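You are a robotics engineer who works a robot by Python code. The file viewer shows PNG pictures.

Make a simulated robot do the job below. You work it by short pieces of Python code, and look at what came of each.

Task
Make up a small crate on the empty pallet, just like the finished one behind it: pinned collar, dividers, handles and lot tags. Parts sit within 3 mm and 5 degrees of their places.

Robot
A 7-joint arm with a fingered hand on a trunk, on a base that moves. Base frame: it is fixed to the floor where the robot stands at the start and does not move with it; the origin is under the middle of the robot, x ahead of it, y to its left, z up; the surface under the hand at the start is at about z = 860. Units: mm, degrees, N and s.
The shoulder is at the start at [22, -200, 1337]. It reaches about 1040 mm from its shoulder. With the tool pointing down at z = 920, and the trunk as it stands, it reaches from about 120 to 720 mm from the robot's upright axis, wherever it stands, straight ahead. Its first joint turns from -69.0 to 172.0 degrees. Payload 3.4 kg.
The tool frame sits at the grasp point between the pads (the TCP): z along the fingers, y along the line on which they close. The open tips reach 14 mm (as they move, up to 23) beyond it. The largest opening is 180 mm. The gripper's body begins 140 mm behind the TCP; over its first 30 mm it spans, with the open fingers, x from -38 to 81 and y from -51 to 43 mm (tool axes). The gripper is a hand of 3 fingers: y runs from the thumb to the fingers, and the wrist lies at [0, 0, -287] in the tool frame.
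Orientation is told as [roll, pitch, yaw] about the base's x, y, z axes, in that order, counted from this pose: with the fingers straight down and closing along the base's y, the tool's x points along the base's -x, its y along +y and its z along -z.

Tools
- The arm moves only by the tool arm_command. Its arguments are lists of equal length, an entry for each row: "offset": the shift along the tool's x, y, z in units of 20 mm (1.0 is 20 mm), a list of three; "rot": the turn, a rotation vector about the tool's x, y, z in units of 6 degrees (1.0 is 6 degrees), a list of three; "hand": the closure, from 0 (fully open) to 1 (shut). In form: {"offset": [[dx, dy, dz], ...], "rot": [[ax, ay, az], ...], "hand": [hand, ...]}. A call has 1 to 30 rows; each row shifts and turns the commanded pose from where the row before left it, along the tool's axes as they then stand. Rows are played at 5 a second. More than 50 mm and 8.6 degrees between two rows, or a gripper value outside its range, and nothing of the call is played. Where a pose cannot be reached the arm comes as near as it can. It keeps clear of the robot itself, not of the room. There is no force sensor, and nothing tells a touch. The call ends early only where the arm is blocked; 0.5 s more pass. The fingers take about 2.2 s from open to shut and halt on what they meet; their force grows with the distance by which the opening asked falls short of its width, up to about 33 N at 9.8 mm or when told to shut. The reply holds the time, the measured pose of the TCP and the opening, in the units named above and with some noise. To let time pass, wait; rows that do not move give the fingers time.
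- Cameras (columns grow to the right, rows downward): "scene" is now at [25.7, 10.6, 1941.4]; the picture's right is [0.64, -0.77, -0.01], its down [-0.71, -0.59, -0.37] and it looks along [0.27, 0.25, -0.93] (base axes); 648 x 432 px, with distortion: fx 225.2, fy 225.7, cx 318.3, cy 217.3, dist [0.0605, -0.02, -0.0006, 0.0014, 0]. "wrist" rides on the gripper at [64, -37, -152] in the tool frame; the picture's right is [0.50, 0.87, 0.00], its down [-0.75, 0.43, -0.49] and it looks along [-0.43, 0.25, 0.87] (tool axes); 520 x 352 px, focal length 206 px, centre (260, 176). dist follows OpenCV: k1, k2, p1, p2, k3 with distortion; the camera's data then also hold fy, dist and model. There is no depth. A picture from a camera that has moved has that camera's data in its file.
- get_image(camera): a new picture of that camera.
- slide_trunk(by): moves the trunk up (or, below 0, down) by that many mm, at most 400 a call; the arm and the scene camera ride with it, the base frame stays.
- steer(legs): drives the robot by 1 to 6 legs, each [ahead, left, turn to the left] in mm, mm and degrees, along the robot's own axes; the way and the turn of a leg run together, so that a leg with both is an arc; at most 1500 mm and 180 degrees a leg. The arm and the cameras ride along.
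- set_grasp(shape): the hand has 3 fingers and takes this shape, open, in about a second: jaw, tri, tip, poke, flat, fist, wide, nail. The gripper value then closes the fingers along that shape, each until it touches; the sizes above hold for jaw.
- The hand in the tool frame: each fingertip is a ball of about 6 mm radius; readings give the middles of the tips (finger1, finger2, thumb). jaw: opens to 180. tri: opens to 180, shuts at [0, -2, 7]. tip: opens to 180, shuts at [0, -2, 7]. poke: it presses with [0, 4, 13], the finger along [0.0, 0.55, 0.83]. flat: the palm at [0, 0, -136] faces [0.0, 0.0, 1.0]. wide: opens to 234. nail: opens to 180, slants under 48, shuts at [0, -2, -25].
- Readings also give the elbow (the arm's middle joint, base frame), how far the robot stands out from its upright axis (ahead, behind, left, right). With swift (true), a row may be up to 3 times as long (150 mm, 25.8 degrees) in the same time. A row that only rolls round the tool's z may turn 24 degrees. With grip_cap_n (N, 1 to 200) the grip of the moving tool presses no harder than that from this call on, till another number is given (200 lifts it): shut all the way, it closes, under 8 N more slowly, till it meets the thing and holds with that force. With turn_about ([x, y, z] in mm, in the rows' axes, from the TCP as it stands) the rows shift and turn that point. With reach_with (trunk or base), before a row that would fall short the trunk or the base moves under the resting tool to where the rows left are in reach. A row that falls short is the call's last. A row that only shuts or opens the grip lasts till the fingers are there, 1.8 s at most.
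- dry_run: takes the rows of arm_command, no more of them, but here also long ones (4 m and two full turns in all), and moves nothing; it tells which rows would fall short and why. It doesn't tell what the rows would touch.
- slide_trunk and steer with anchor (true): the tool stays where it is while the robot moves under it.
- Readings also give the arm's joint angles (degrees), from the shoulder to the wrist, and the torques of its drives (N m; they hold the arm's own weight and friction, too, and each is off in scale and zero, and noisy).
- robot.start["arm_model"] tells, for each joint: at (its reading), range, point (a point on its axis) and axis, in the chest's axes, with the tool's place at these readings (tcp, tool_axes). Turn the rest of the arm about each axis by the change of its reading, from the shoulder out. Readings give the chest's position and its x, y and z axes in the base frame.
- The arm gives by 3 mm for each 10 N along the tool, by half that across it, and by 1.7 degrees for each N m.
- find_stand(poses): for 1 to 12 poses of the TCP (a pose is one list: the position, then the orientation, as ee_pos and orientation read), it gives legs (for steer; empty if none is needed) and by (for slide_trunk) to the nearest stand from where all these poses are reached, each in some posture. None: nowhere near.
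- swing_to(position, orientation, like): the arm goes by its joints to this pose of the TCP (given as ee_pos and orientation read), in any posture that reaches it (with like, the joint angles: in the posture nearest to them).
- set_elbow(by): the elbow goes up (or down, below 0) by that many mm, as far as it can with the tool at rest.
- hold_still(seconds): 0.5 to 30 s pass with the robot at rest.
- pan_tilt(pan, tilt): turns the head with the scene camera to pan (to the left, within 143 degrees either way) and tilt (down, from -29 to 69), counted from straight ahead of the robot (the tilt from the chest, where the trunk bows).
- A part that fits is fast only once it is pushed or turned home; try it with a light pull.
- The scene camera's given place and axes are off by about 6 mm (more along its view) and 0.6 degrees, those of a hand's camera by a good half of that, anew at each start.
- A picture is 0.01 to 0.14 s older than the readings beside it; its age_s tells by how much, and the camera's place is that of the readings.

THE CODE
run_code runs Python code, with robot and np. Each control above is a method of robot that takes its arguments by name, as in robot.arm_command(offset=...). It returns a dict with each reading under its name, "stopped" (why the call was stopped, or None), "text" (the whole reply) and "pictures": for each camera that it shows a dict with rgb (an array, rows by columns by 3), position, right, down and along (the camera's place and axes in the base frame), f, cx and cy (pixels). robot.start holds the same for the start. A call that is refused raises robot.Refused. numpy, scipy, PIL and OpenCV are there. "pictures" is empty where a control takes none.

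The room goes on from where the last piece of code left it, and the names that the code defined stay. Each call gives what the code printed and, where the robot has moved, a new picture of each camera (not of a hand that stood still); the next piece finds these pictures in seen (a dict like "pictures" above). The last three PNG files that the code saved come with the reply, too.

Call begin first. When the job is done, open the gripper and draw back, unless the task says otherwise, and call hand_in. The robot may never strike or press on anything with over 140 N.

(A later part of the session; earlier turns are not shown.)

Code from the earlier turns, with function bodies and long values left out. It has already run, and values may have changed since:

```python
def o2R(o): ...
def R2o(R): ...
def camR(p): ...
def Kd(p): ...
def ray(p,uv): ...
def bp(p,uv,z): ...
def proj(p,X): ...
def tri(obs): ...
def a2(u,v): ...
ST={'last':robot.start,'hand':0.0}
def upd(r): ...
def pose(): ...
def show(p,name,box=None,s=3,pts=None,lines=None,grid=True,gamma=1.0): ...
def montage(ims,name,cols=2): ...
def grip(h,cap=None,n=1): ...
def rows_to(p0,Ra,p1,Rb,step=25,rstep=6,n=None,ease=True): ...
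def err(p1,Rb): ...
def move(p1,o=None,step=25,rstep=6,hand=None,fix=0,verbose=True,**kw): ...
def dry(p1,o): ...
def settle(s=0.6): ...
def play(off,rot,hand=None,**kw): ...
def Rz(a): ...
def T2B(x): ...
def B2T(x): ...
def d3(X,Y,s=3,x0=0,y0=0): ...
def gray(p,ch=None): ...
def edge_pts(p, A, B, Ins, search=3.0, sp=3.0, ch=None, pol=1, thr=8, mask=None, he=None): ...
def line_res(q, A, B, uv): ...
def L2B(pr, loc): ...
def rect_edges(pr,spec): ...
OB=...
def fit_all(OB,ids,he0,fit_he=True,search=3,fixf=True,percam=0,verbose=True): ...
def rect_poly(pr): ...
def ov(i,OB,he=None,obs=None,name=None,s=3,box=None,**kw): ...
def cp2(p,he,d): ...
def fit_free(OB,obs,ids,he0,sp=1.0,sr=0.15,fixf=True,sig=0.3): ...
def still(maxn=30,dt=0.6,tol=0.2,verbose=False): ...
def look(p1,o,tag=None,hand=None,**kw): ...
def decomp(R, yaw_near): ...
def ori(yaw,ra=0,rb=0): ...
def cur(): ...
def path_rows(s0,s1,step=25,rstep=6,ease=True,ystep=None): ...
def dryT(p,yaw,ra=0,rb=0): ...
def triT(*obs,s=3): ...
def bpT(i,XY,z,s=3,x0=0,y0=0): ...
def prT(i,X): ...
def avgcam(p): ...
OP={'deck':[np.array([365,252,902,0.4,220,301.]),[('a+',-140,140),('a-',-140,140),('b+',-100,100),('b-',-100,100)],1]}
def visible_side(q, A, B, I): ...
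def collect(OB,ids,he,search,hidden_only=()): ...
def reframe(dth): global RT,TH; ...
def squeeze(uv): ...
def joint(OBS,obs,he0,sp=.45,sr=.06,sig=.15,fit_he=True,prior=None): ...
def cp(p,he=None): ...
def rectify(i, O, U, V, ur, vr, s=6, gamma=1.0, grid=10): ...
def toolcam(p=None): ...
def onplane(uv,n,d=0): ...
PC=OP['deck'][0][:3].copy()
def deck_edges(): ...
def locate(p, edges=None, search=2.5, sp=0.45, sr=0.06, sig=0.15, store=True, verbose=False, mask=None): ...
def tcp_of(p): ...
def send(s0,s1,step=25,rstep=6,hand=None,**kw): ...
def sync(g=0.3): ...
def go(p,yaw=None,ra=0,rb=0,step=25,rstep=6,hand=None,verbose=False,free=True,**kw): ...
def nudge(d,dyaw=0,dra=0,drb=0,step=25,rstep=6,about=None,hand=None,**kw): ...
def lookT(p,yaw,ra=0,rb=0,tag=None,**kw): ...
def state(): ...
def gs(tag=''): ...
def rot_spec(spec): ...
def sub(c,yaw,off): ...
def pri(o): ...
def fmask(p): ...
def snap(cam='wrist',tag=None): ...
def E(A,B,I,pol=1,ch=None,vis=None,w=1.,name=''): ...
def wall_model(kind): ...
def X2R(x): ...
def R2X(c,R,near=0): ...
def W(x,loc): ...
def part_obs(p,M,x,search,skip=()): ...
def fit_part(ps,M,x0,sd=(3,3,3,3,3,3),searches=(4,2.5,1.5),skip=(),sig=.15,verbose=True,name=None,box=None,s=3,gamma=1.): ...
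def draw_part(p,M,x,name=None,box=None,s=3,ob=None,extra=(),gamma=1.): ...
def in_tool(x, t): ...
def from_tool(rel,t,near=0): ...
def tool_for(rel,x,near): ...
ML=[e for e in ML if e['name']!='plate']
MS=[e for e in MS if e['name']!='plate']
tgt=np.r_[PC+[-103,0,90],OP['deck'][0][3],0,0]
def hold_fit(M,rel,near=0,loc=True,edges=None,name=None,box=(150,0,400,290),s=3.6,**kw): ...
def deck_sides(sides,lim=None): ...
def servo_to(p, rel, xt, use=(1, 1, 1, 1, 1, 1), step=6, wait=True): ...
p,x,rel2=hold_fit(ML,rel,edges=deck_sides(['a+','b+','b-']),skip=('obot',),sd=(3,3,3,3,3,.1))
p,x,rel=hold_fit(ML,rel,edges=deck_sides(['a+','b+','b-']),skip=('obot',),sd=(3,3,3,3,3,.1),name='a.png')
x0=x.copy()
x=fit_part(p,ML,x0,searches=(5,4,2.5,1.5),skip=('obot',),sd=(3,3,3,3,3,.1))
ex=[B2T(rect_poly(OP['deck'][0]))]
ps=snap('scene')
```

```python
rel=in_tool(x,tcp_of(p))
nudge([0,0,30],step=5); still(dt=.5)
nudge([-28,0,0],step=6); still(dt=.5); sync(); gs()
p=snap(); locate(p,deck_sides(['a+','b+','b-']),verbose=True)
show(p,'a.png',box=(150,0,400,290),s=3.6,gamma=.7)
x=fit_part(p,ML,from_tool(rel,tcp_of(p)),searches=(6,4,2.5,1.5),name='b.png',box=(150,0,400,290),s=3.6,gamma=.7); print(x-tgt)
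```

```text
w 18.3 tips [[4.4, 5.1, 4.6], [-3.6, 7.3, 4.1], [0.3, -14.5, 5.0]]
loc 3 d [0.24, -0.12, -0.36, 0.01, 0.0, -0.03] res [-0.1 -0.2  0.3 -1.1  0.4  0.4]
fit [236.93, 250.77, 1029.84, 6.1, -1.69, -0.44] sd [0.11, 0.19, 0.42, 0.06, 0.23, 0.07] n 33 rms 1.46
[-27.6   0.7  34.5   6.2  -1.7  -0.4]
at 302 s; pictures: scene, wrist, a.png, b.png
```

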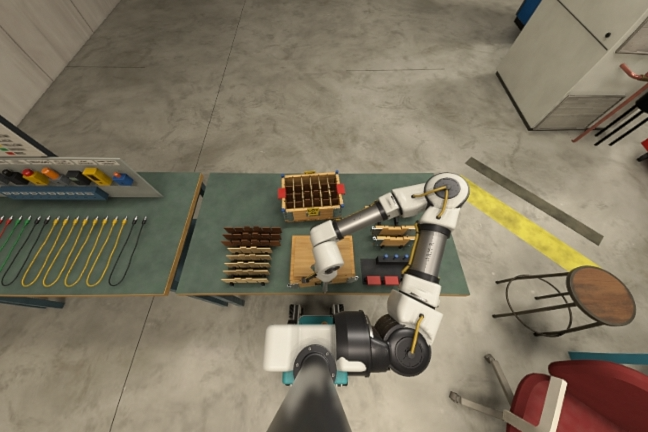

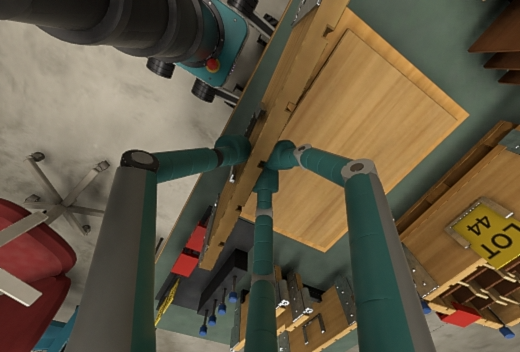

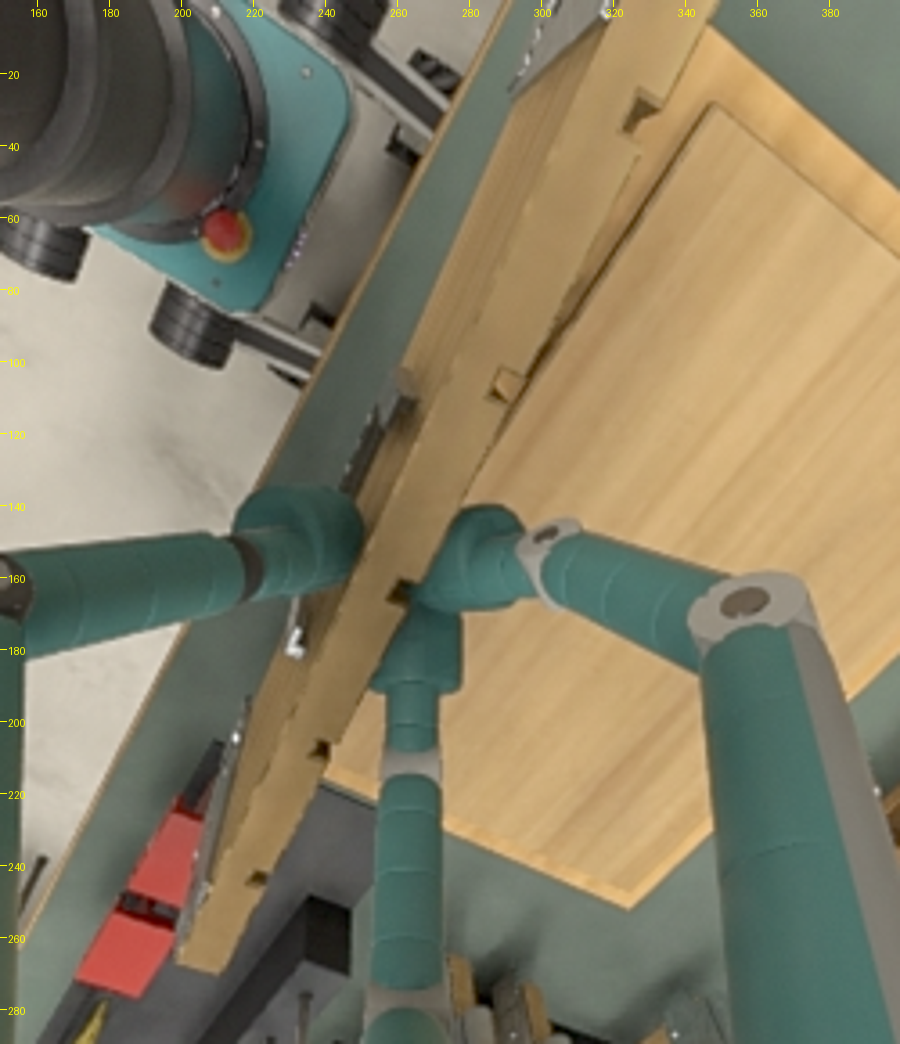

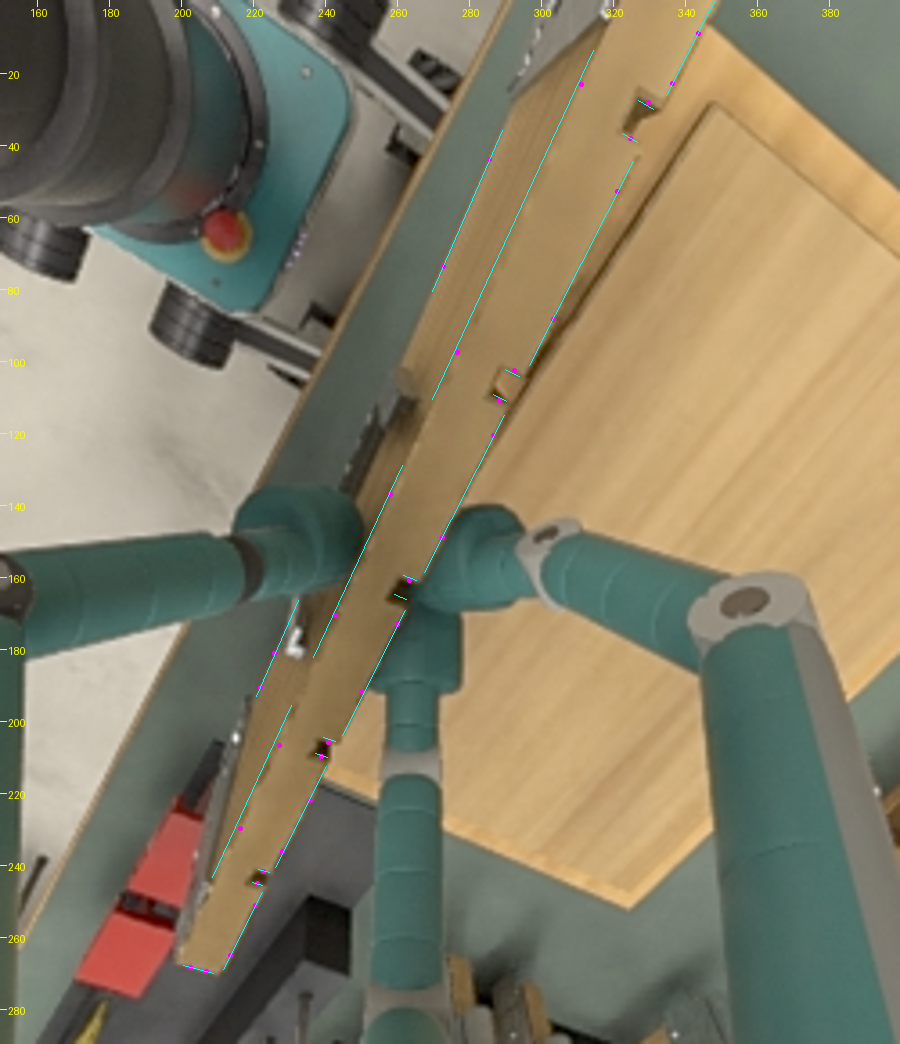

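```python
rel=in_tool(x,tcp_of(p)); DS=deck_sides(['a+','b+','b-'])
print(servo_to(p,rel,tgt+[-22,0,30,0,0,-.4]))
p,x,rel=hold_fit(ML,rel,edges=DS); print(x-tgt,cur()); gs()
print(servo_to(p,rel,tgt+[-22,0,6,0,0,x[5]],step=4))
p,x,rel=hold_fit(ML,rel,edges=DS,name='a.png',gamma=.7); print(x-tgt,cur()); gs()
```

```text
[ 5.3 -1.  -4.6 -6.2  1.6 -0.3]
loc 3 d [-0.15, -0.25, -0.19, -0.03, 0.03, -0.03] res [ 0.3 -0.   0.3 -0.5 -0.1 -0. ]
fit [243.8, 248.85, 1023.31, -0.68, -0.98, -0.23] sd [0.12, 0.31, 0.51, 0.06, 0.22, 0.08] n 32 rms 1.40
[-20.8  -1.2  28.   -0.6  -1.   -0.2] [ 247.8  246.4 1020.4  264.1    2.8   -1.9]
 w 18.3 tips [[4.1, 5.0, 4.1], [-3.6, 7.3, 4.1], [0.3, -14.5, 5.0]]
[ -1.2   1.3 -22.    0.6   1.    0. ]
loc 3 d [0.05, 0.15, -0.39, 0.03, 0.02, -0.02] res [ 0.  -0.1  0.3 -0.5  0.9 -0.1]
fit [241.36, 251.3, 1003.08, -0.03, 0.68, -0.19] sd [0.1, 0.21, 0.4, 0.05, 0.2, 0.08] n 32 rms 1.46
[-23.2   1.3   7.7   0.    0.7  -0.2] [244.9 248.3 997.4 264.5   4.   -1.7]
 w 18.3 tips [[4.1, 5.0, 4.1], [-3.6, 7.3, 4.1], [0.3, -14.5, 5.0]]
at 307 s; pictures: scene, wrist, a.png
```

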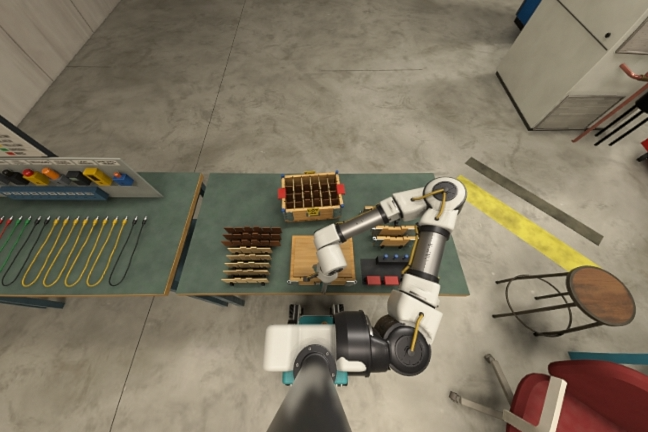

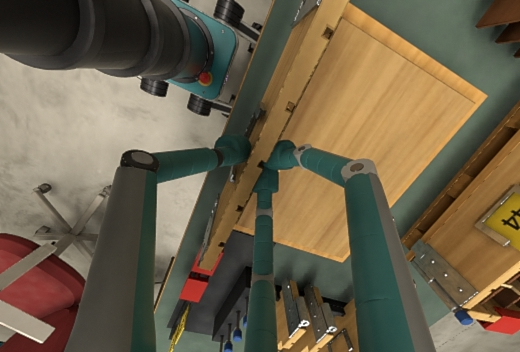

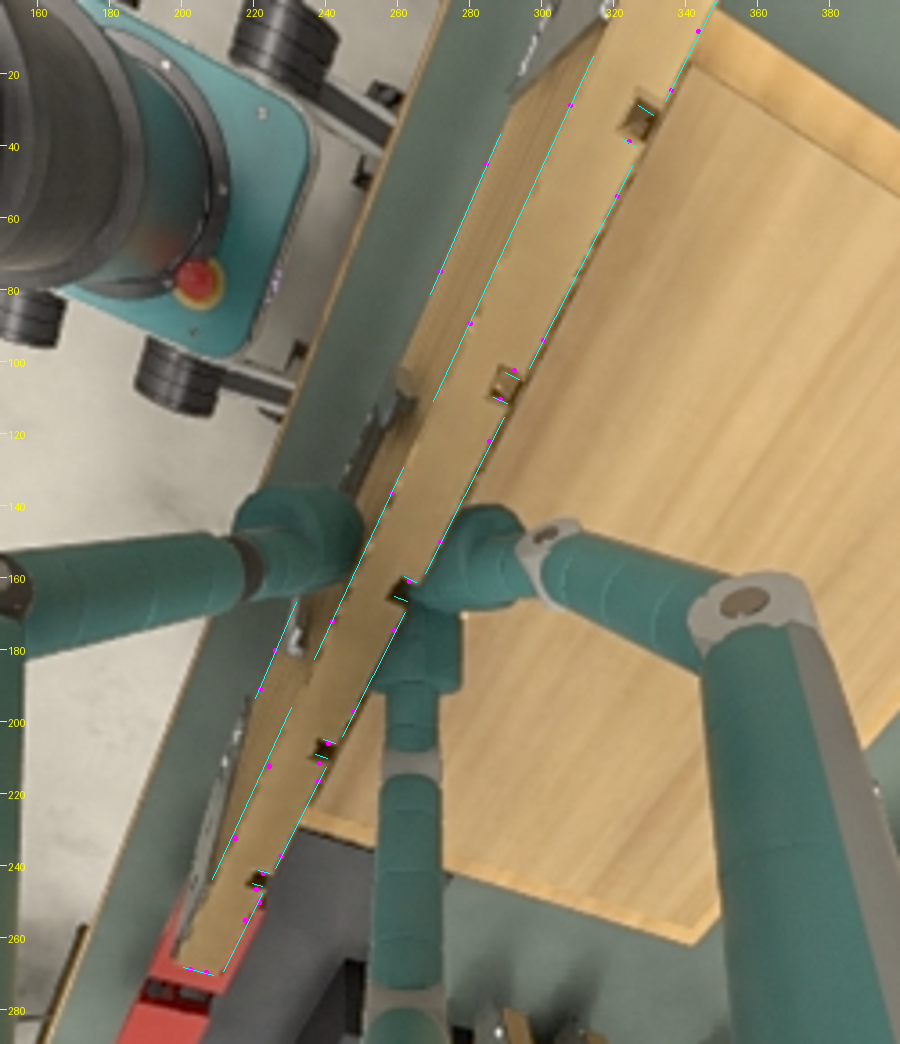

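```python
nudge([19,-.6,-2],0,-.3,0,step=4); still(dt=.5)
p,x,_=hold_fit(ML,rel,edges=DS,skip=('obot',),sd=(3,3,1,3,.5,.1)); print(x-tgt,cur()); gs()
nudge([0,0,-2.5],step=2); still(dt=.5)
p,x,_=hold_fit(ML,rel,edges=DS,skip=('obot',),sd=(3,3,1,3,.5,.1),name='a.png',gamma=.7); print(x-tgt,cur()); gs()
```

```text
loc 3 d [0.37, -0.21, -0.21, -0.01, -0.04, -0.03] res [-0.8  0.2  0.  -0.5  1.3 -0.3]
fit [259.85, 250.3, 1001.73, 0.07, 0.54, -0.26] sd [0.12, 0.22, 0.46, 0.06, 0.23, 0.1] n 27 rms 1.65
[-4.7  0.3  6.4  0.1  0.5 -0.3] [264.  248.  996.7 264.5   4.   -1.7]
 w 18.3 tips [[4.1, 5.0, 4.1], [-3.6, 7.3, 4.1], [0.3, -14.5, 5.0]]
loc 3 d [0.16, -0.76, -0.47, -0.06, -0.01, -0.05] res [-0.3  0.1 -0.3 -0.3  1.1 -0.6]
fit [260.54, 250.78, 999.8, 0.07, 0.53, -0.21] sd [0.11, 0.2, 0.42, 0.06, 0.22, 0.1] n 28 rms 1.63
[-4.   0.7  4.5  0.1  0.5 -0.2] [264.  248.9 995.1 264.5   4.   -1.7]
 w 18.6 tips [[4.1, 5.0, 4.1], [-3.6, 7.3, 4.1], [0.3, -14.5, 5.0]]
at 311 s; pictures: scene, wrist, a.png
```

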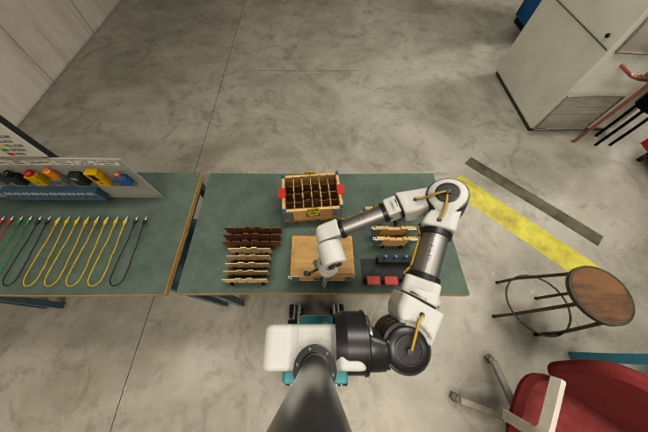

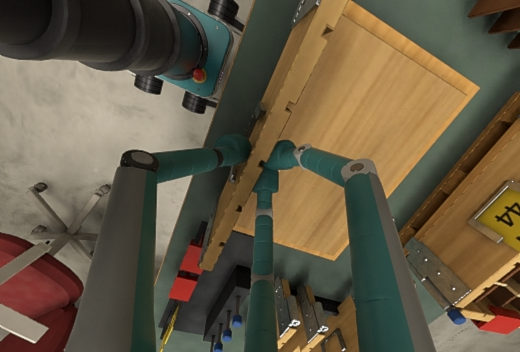

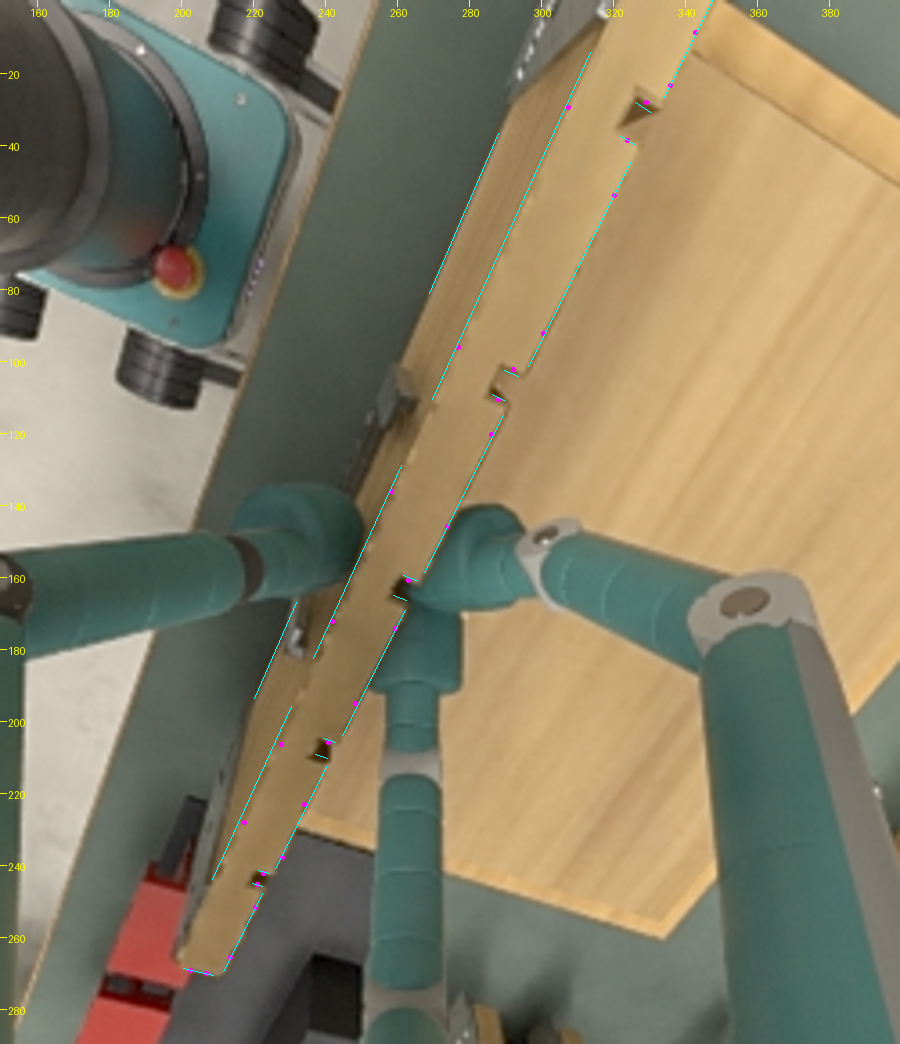

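```python
rel=in_tool(x,tcp_of(p))
nudge([3.8,-.4,-1],step=2); still(dt=.5)
p,x,rel=hold_fit(ML,rel,edges=DS,skip=('obot',),sd=(3,3,1,3,.5,.1)); print(x-tgt,cur(),rel[0]); gs()
for k in range(3):
    nudge([0,0,-1.5],step=2); still(dt=.5)
    p,x,rel=hold_fit(ML,rel,edges=DS,skip=('obot',),sd=(3,3,1,3,.5,.1),name='a.png',gamma=.7); print(x-tgt,cur(),rel[0]); gs()
    if x[2]-tgt[2]<0.6: break
```

```text
loc 3 d [0.08, -0.55, -0.36, -0.05, -0.0, -0.04] res [-0.2  0.2 -0.1 -0.3  0.8 -0.6]
fit [264.18, 250.6, 998.43, -0.15, 0.52, -0.2] sd [0.12, 0.2, 0.43, 0.07, 0.22, 0.1] n 26 rms 1.43
[-0.4  0.6  3.1 -0.1  0.5 -0.2] [268.3 248.4 993.1 264.5   4.   -1.7] [-2.9 -4.3  5.7]
 w 18.5 tips [[4.1, 5.0, 4.1], [-3.6, 7.3, 4.1], [0.3, -14.5, 5.0]]
loc 3 d [-0.19, 0.09, -0.32, 0.01, 0.02, -0.02] res [-0.   0.2  0.2 -0.2  0.8 -0.6]
fit [264.65, 250.24, 997.05, -0.19, 0.46, -0.19] sd [0.12, 0.2, 0.42, 0.06, 0.22, 0.1] n 28 rms 1.62
[ 0.1  0.2  1.7 -0.1  0.5 -0.2] [268.7 247.3 990.8 264.5   4.   -1.7] [-2.8 -4.1  5.7]
 w 18.3 tips [[4.1, 5.0, 4.1], [-3.6, 7.3, 4.1], [0.3, -14.5, 5.0]]
loc 3 d [0.11, -0.1, 0.3, -0.02, -0.03, -0.04] res [-0.1  0.   0.6 -0.6  0.4 -0.8]
fit [264.88, 250.71, 995.81, -0.12, 0.27, -0.17] sd [0.11, 0.18, 0.39, 0.06, 0.2, 0.1] n 29 rms 1.63
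[ 0.3  0.7  0.5 -0.1  0.3 -0.2] [268.7 247.5 989.3 264.5   4.   -1.7] [-2.9 -4.1  5.8]
 w 18.0 tips [[3.9, 5.4, 4.2], [-3.6, 7.3, 4.1], [0.3, -14.5, 5.0]]
at 315 s; pictures: scene, wrist, a.png
```

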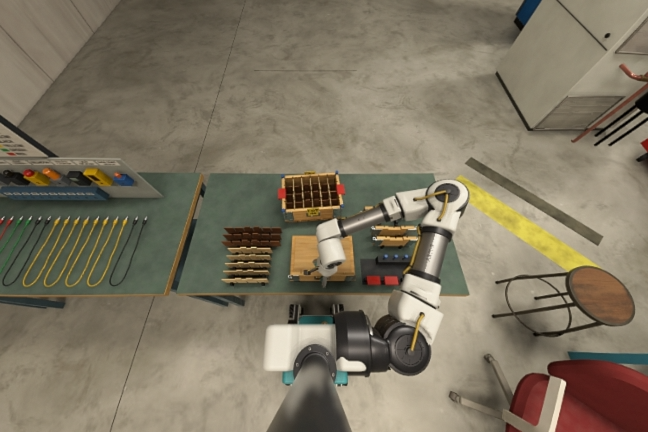

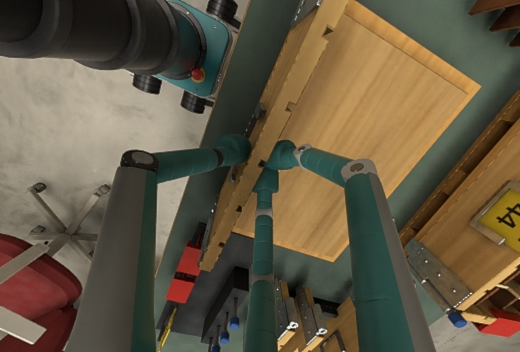

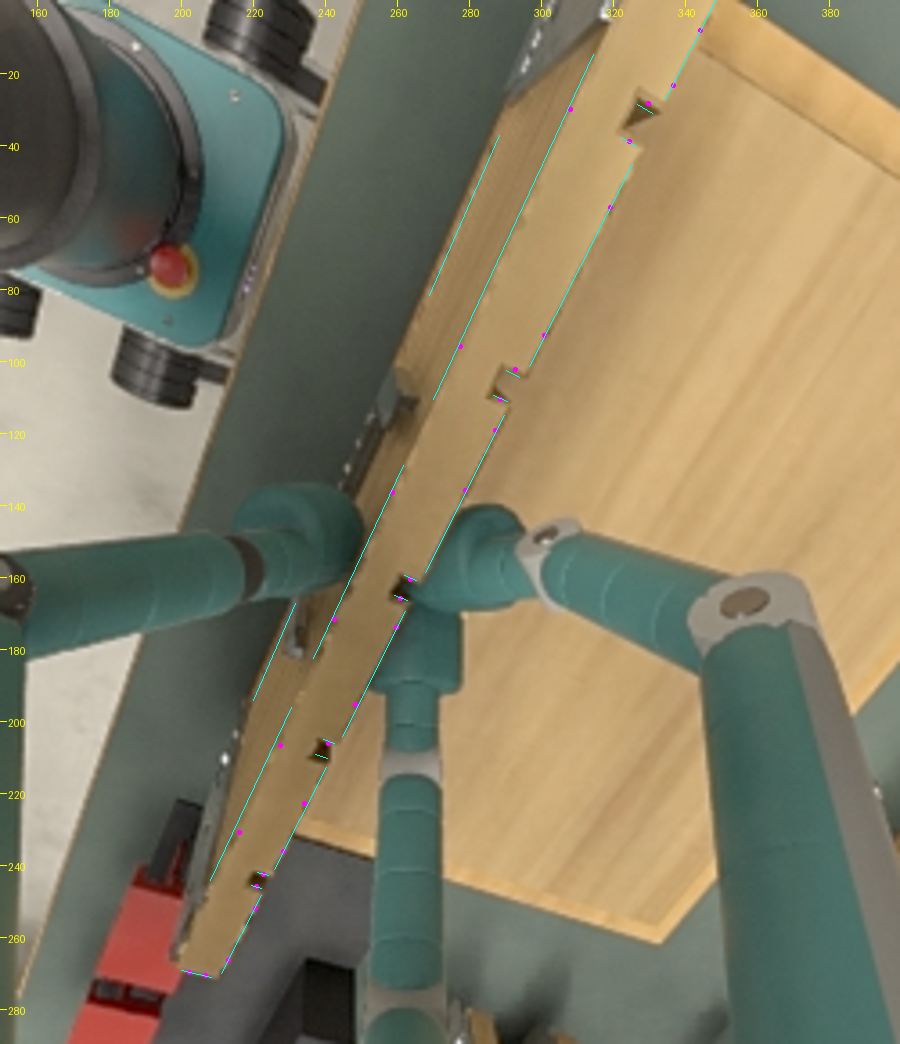

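```python
nudge([0,-.4,-.8],step=2); still(dt=.5)
p,x,rel=hold_fit(ML,rel,edges=DS,skip=('obot',),sd=(3,3,1,3,.5,.1)); print(x-tgt)
def open_slow(h1,n=8,h0=None):
    h0=ST['hand'] if h0 is None else h0
    hs=np.linspace(h0,h1,n+1)[1:].tolist(); ST['hand']=h1
    return upd(robot.arm_command(offset=[[0,0,0]]*n,rot=[[0,0,0]]*n,hand=hs))
open_slow(0.78); settle(.5); gs()
p=snap(); locate(p,DS); x=fit_part(p,ML,tgt,skip=('obot',),sd=(3,3,.05,3,.02,.05)); print(x-tgt)
nudge([0,0,50],step=10); still(dt=.5); sync()
go([330,230,1075],240,hand=0)
pa=snap()
pb=lookT([340,250,1075],150,0,-5)
for q in (pa,pb): locate(q,DS,verbose=True)
for q in (pa,pb): print(fit_part(q,ML,tgt,skip=('obot','ibot'),sd=(3,3,.05,3,.02,.05))-tgt)
draw_part(pb,ML,tgt,'a.png');
```

```text
loc 3 d [-0.26, -0.16, -0.51, -0.02, 0.05, -0.03] res [-0.   0.3  0.2 -0.4  0.5 -0.4]
fit [264.84, 250.67, 995.47, -0.13, 0.13, -0.15] sd [0.11, 0.19, 0.38, 0.06, 0.2, 0.1] n 30 rms 1.67
[ 0.3  0.6  0.1 -0.1  0.1 -0.2]
 w 39.5 tips [[22.2, 12.8, 7.7], [-22.3, 13.6, 8.0], [0.6, -26.5, 6.1]]
fit [264.61, 250.91, 995.34, 0.07, 0.0, 0.0] sd [0.05, 0.14, 0.05, 0.03, 0.02, 0.05] n 28 rms 1.54
[ 0.   0.9 -0.   0.1  0.   0. ]
96 None t 328.9 [ 340.4  250.  1073.9  150.    -0.1   -5. ] j [122, 27, -118, 125, -78, 65, 30]
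loc 2 d [0.07, 0.38, -0.18, 0.04, -0.01, 0.02] res [-0.7  0.3  0.7 -0. ]
loc 3 d [0.18, 0.14, -0.1, 0.03, -0.02, -0.04] res [ 0.8 -1.4 -0.3  0.2 -0.3  0.5]
fit [265.08, 250.97, 995.35, -0.05, -0.0, -0.0] sd [0.06, 0.18, 0.05, 0.06, 0.02, 0.05] n 29 rms 1.04
[ 0.5  0.9  0.  -0.  -0.  -0. ]
fit [264.7, 251.14, 995.36, 0.25, 0.0, -0.0] sd [0.08, 0.2, 0.05, 0.06, 0.02, 0.05] n 31 rms 1.25
[ 0.1  1.1  0.   0.3  0.  -0. ]
at 329 s; pictures: scene, wrist, a.png
```

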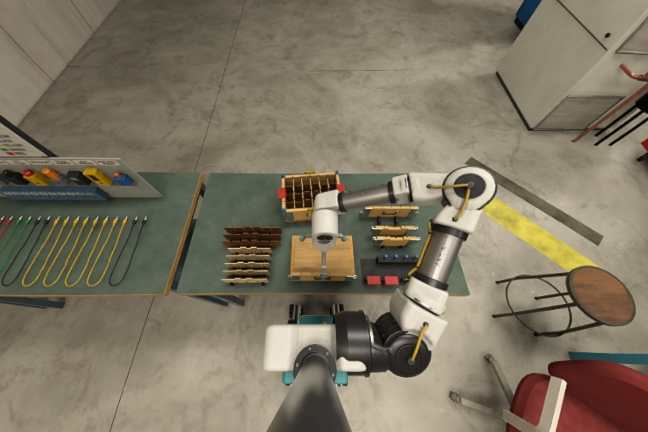

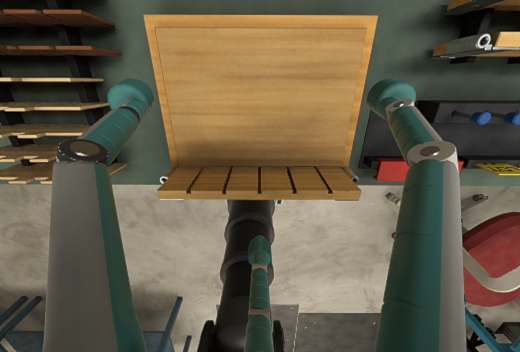

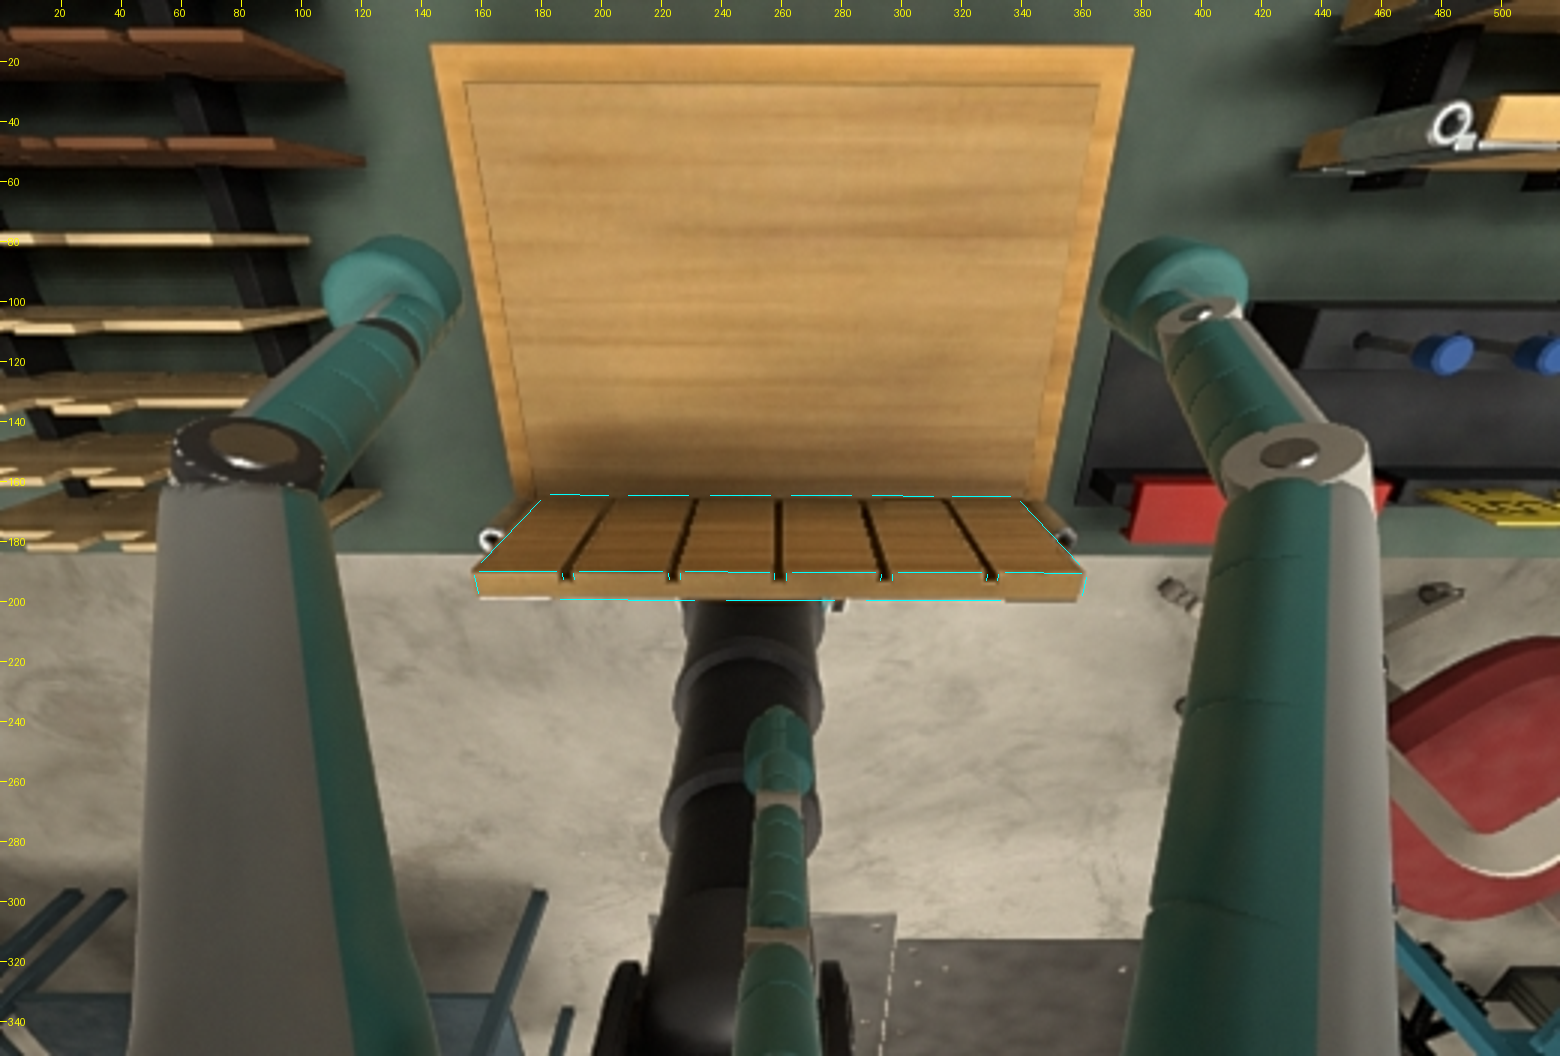

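```python
WALL={'Ln':tgt+[.2,.95,0,0,0,0]}
go([400,100,1090],120,hand=0.76)
xL2=np.r_[OB['L2'][0][:4],0,0]
go([602.3,-100.1,1060],90)
go([602.3,-100.1,985],90,step=12,verbose=True)
def wall_edges(x,M,names=('in','out','end')):
    return [(T2B(W(x,e['P'])),e['pol'],e['ch']) for e in M if e['name'] in names]
p=snap(); x=fit_part(p,ML,xL2,sd=(3,3,.3,1,.1,.3)); t=tcp_of(p); print(t,x[:3]-t[:3])
nudge([x[0]-4.5-t[0],x[1]-t[1],958-t[2]],step=7); still(dt=.5)
p=snap(); x=fit_part(p,ML,xL2,sd=(3,3,.3,1,.1,.3)); t=tcp_of(p); print(t,x[:3]-t[:3])
grip(0.86,cap=8,n=2); settle(.5); gs()
grip(0.91,cap=8,n=2); settle(.8); gs()
p=snap(); x=fit_part(p,ML,xL2,name='a.png',box=(150,0,400,290),s=3.6); t=tcp_of(p); print(t,x[:3]-t[:3])
```

```text
t 339.8 [602.1 -99.6 986.1  90.1  -0.3  -0.2] off [-0.2  0.5  1.1  0.1 -0.3 -0.2] j [105, 52, -125, 71, -74, 71, 14]
fit [607.09, -100.19, 965.45, -0.05, 0.06, -0.16] sd [0.05, 0.16, 0.22, 0.03, 0.09, 0.04] n 44 rms 0.70
[602.4 -99.9 985.5  90.1  -0.3  -0.1] [  4.7  -0.3 -20. ]
fit [607.57, -99.47, 965.64, -0.04, 0.08, -0.13] sd [0.05, 0.14, 0.19, 0.02, 0.08, 0.04] n 44 rms 0.65
[603.1 -98.9 958.5  90.1  -0.2  -0.1] [ 4.5 -0.6  7.2]
 w 25.2 tips [[15.8, 9.1, 6.8], [-16.4, 8.8, 7.6], [-0.7, -19.6, 6.6]]
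 w 15.3 tips [[10.8, 6.2, 6.8], [-11.4, 7.3, 6.7], [0.3, -12.7, 7.2]]
fit [607.21, -100.86, 965.06, -0.21, 0.25, -0.12] sd [0.07, 0.14, 0.3, 0.03, 0.16, 0.05] n 43 rms 0.89
[ 601.8 -100.   958.9   90.1   -0.3   -0.1] [ 5.4 -0.8  6.2]
at 347 s; pictures: scene, wrist, a.png
```

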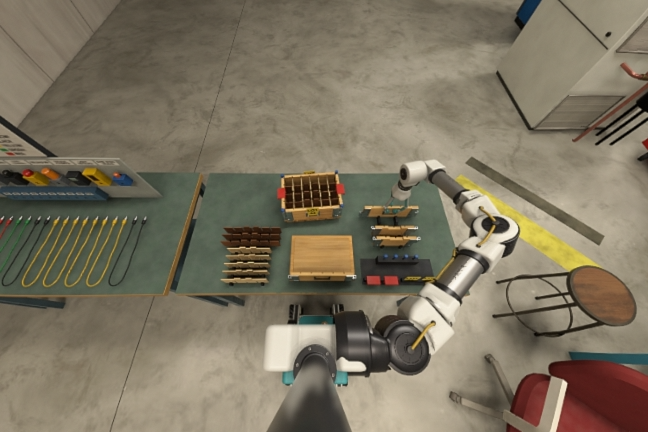

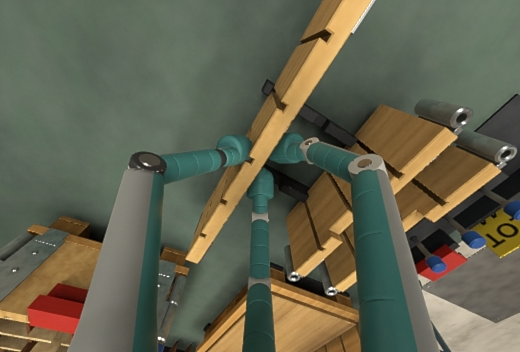

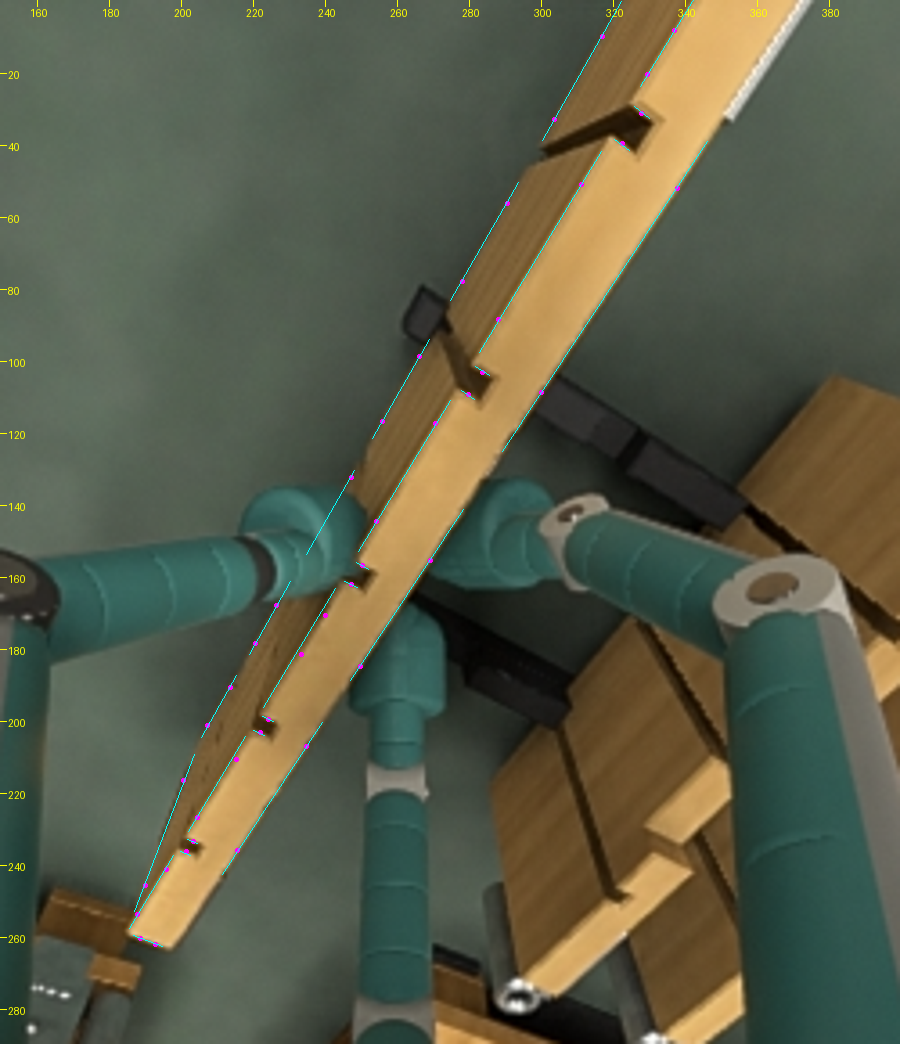

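```python
rel=in_tool(x,t)
def relp(rel): 
    x=R2X(rel[0],rel[1]); return x.round(2).tolist()
print(relp(rel))
nudge([0,0,6],step=3); still(dt=.5); gs()
p,x,rel=hold_fit(ML,rel,loc=False); print(relp(rel))
if abs(rel[0][2]-6.5)<1.5:
    nudge([0,0,30],step=6); still(dt=.5); gs()
    p,x,rel=hold_fit(ML,rel,loc=False); print(relp(rel))
    settle(2); p,x,rel=hold_fit(ML,rel,loc=False); print(relp(rel))
```

```text
[-0.87, -5.41, 6.2, -90.31, 0.03, -0.54]
 w 14.3 tips [[11.0, 7.6, 7.2], [-10.5, 7.4, 6.7], [0.3, -12.7, 7.2]]
fit [608.25, -100.17, 965.38, -0.07, 0.19, 0.01] sd [0.07, 0.16, 0.35, 0.03, 0.19, 0.05] n 42 rms 0.53
[-0.85, -5.72, 1.38, -90.19, 0.09, -0.5]
at 349 s; pictures: scene, wrist
```

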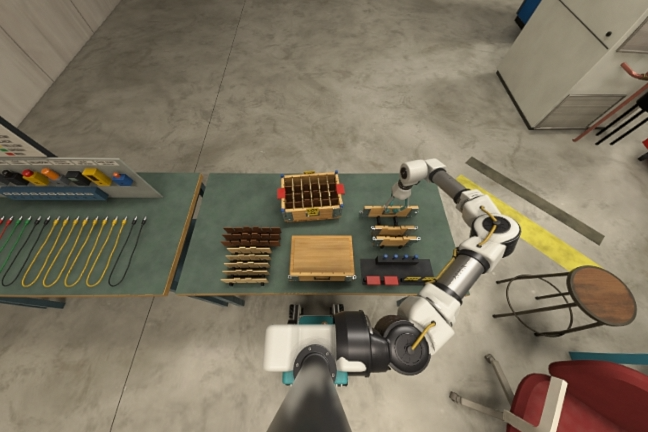

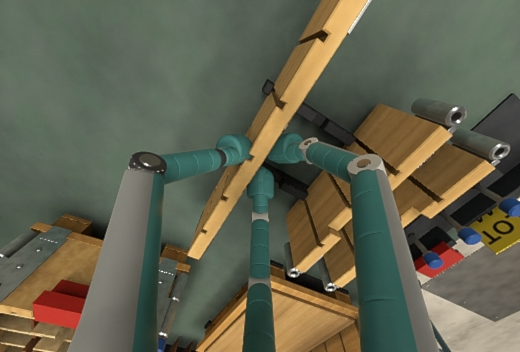

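```python
grip(0.84,n=2); nudge([0,0,-6.5],step=3); still(dt=.5)
for h in (0.92,0.94,0.96):
    grip(h,cap=15,n=2); settle(.6); gs(h)
    p,x,rel=hold_fit(ML,in_tool(xL2,cur()),loc=False); print(relp(rel))
nudge([0,0,6],step=3); still(dt=.5); gs()
p,x,rel=hold_fit(ML,rel,loc=False,name='a.png'); print(relp(rel))
```

```text
0.92 w 14.8 tips [[10.1, 6.0, 7.1], [-8.2, 6.3, 5.8], [-0.2, -12.8, 7.8]]
fit [607.69, -100.45, 964.74, -0.11, 0.27, 0.58] sd [0.07, 0.15, 0.31, 0.03, 0.17, 0.05] n 42 rms 0.80
[-1.05, -5.54, 5.9, -90.15, 0.62, -0.58]
0.94 w 13.7 tips [[5.7, 4.1, 5.1], [-6.5, 4.0, 5.2], [0.1, -13.1, 5.9]]
fit [609.55, -99.99, 964.79, -0.1, 0.26, 1.8] sd [0.07, 0.15, 0.32, 0.03, 0.17, 0.04] n 42 rms 0.80
[-0.96, -7.17, 6.24, -90.16, 1.85, -0.55]
0.96 w 13.6 tips [[5.7, 4.1, 5.1], [-4.4, 4.3, 5.0], [0.1, -13.1, 5.9]]
fit [609.87, -100.1, 964.71, -0.12, 0.35, 2.02] sd [0.07, 0.15, 0.33, 0.03, 0.17, 0.04] n 42 rms 0.84
[-1.06, -7.64, 6.13, -90.16, 2.05, -0.63]
 w 12.3 tips [[4.1, 5.8, 5.1], [-4.4, 4.7, 4.4], [0.4, -12.1, 6.2]]
fit [609.57, -99.69, 968.23, -0.08, -0.29, 1.63] sd [0.07, 0.15, 0.33, 0.03, 0.17, 0.04] n 43 rms 0.85
[-0.78, -6.39, 5.89, -90.2, 1.69, 0.03]
at 362 s; pictures: scene, wrist, a.png
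```

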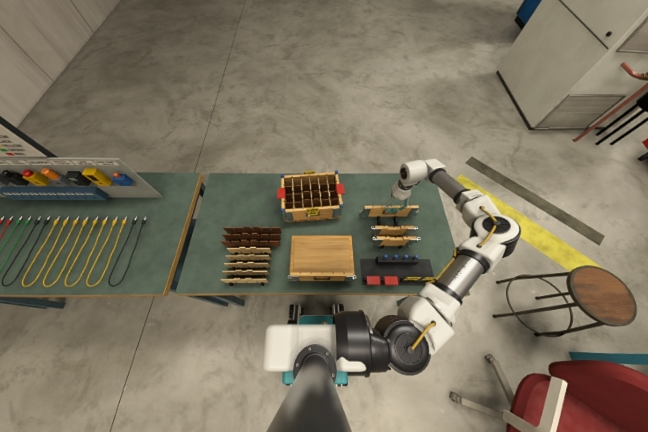

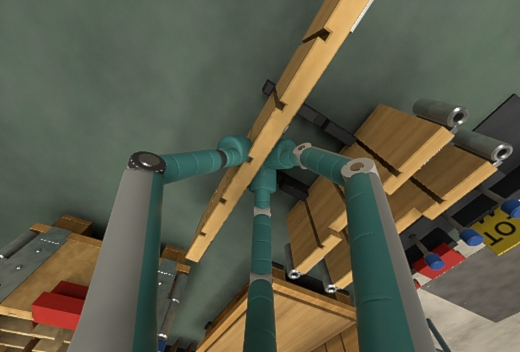

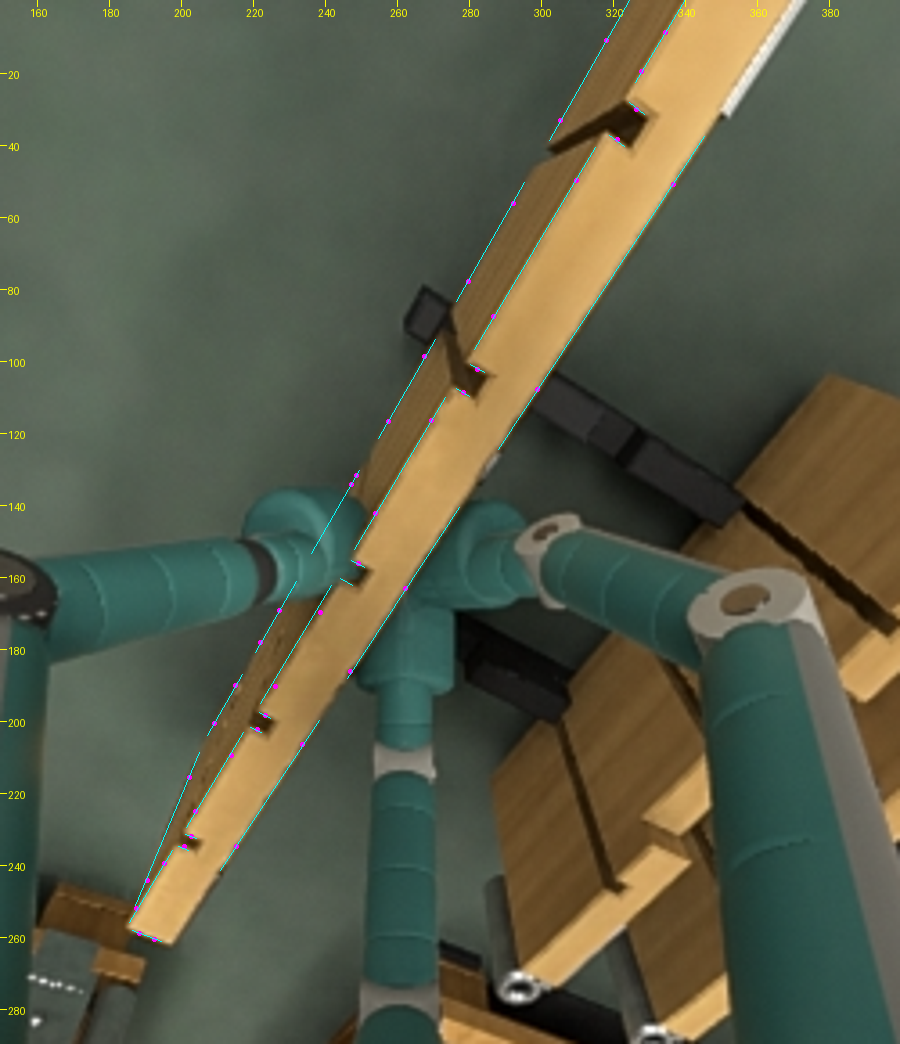

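```python
nudge([0,0,28],step=6); still(dt=.5); gs()
p,x,rel=hold_fit(ML,rel,loc=False); print(relp(rel))
go([602,-100,1135],90,step=12)
go([480,0,1135],180,step=12,rstep=4)
go([486,250,1135],270,step=14,rstep=4,verbose=True); gs()
p,x,rel=hold_fit(ML,rel,near=180,loc=False,name='a.png'); print(relp(rel))
```

```text
w 12.5 tips [[4.1, 5.8, 5.1], [-4.4, 4.7, 4.4], [0.4, -12.1, 6.2]]
fit [609.37, -100.14, 998.18, 0.32, 0.18, 2.71] sd [0.07, 0.15, 0.35, 0.03, 0.19, 0.04] n 42 rms 0.87
[-1.02, -6.28, 5.79, -89.77, 2.72, -0.5]
t 380.9 [ 485.3  249.4 1136.4  270.     0.3    0.3] off [-0.7 -0.6  1.4  0.   0.3  0.3] j [110, 29, -104, 95, -73, 85, -117]
 w 12.5 tips [[4.1, 5.8, 5.1], [-4.1, 5.3, 5.7], [0.4, -12.1, 6.2]]
fit [479.17, 251.51, 1141.76, 180.54, -0.3, -2.87] sd [0.07, 0.14, 0.34, 0.03, 0.18, 0.04] n 44 rms 1.12
[-0.99, -6.37, 5.68, -89.49, 3.11, -0.6]
at 381 s; pictures: scene, wrist, a.png
```

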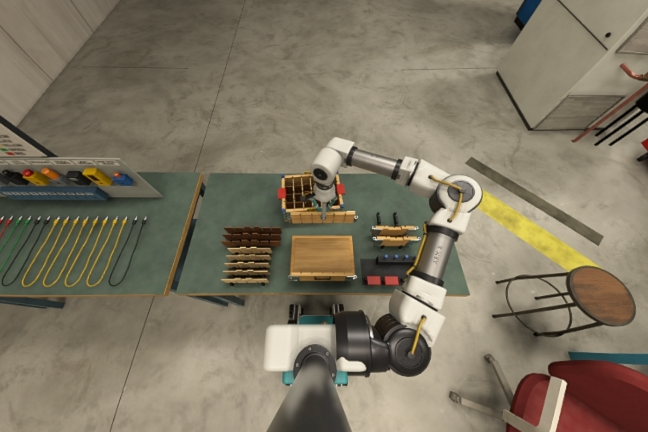

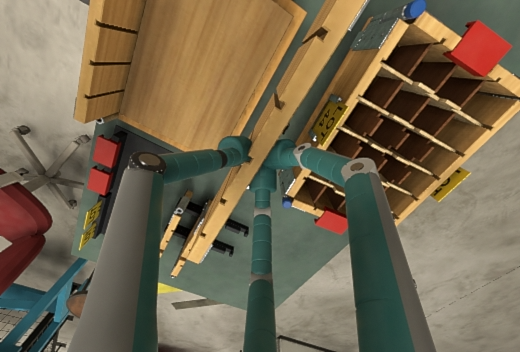

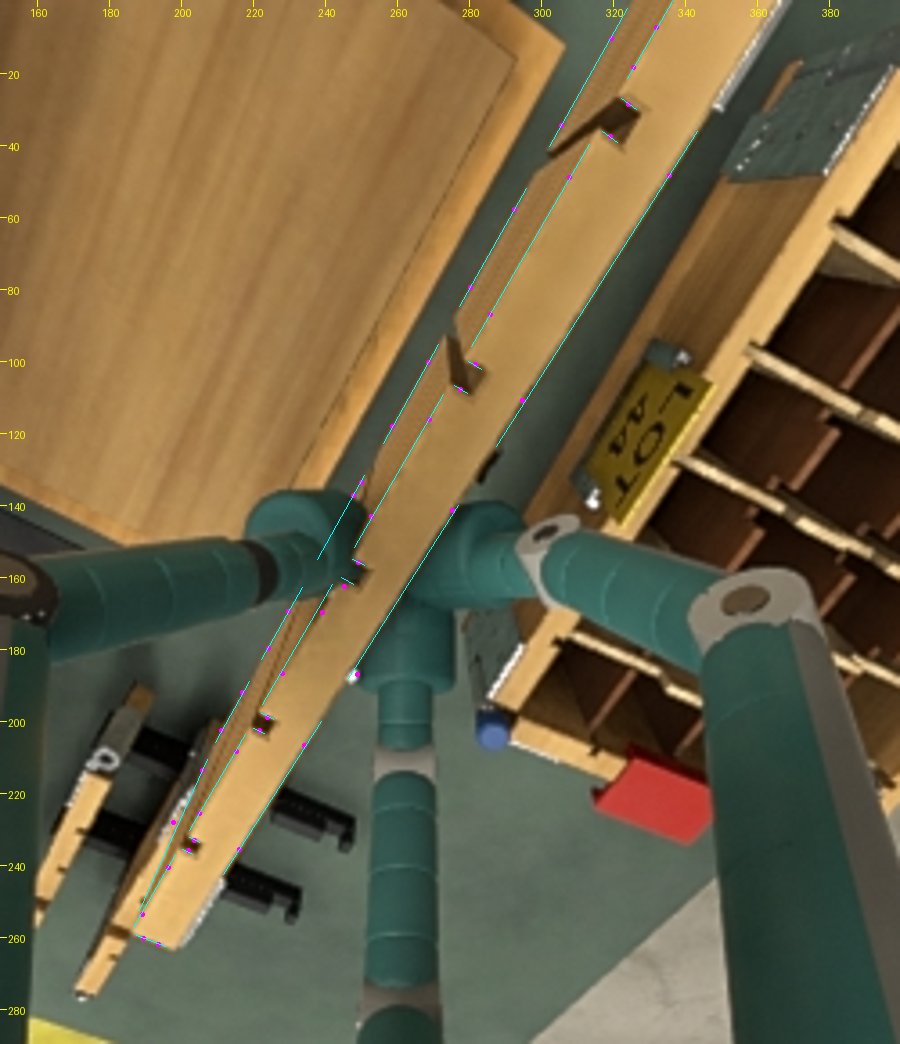

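```python
tgt=np.r_[PC+[103,0.4,90],180+OP['deck'][0][3],0,0]
def static_edges(exclude=(),sides=None):
    Es=deck_sides(sides) if sides else []
    for k,xw in WALL.items():
        if k not in exclude: Es+=wall_edges(xw,ML if k[0]=='L' else MS,('in',))
    return Es
print(servo_to(p,rel,tgt+[22,0,60,0,0,0],step=12))
DS=deck_sides([('a+',-140,140),('b+',-80,100),('b-',-80,100)])
p,x,rel=hold_fit(ML,rel,near=180,edges=DS); print(x-tgt,relp(rel))
print(servo_to(p,rel,tgt+[22,0,4.5,0,0,0],step=7))
p,x,rel=hold_fit(ML,rel,near=180,edges=DS,name='a.png',gamma=.7); print(x-tgt,relp(rel))
```

```text
[ 13.1  -1.1 -86.7  -0.6   0.3   2.9]
loc 2 d [0.32, 0.26, -0.15, 0.03, -0.04, -0.01] res [-0.2 -0.1  0.3  0. ]
fit [493.32, 249.77, 1053.95, 180.16, -0.41, -0.13] sd [0.06, 0.15, 0.4, 0.03, 0.21, 0.04] n 41 rms 1.02
[22.8 -0.7 58.6  0.2 -0.4 -0.1] [-0.97, -6.36, 5.27, -89.49, 3.19, -0.83]
[ -0.8   0.7 -54.1  -0.2   0.4   0.1]
loc 2 d [-0.06, 0.09, -0.09, 0.01, -0.01, 0.03] res [-0.9  0.6  0.5 -0.4]
fit [492.25, 250.75, 1001.15, 179.6, 0.3, -0.01] sd [0.06, 0.15, 0.35, 0.03, 0.18, 0.05] n 40 rms 0.89
[21.7  0.3  5.8 -0.4  0.3 -0. ] [-0.93, -6.43, 5.49, -89.48, 3.16, -0.76]
at 388 s; pictures: scene, wrist, a.png
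```

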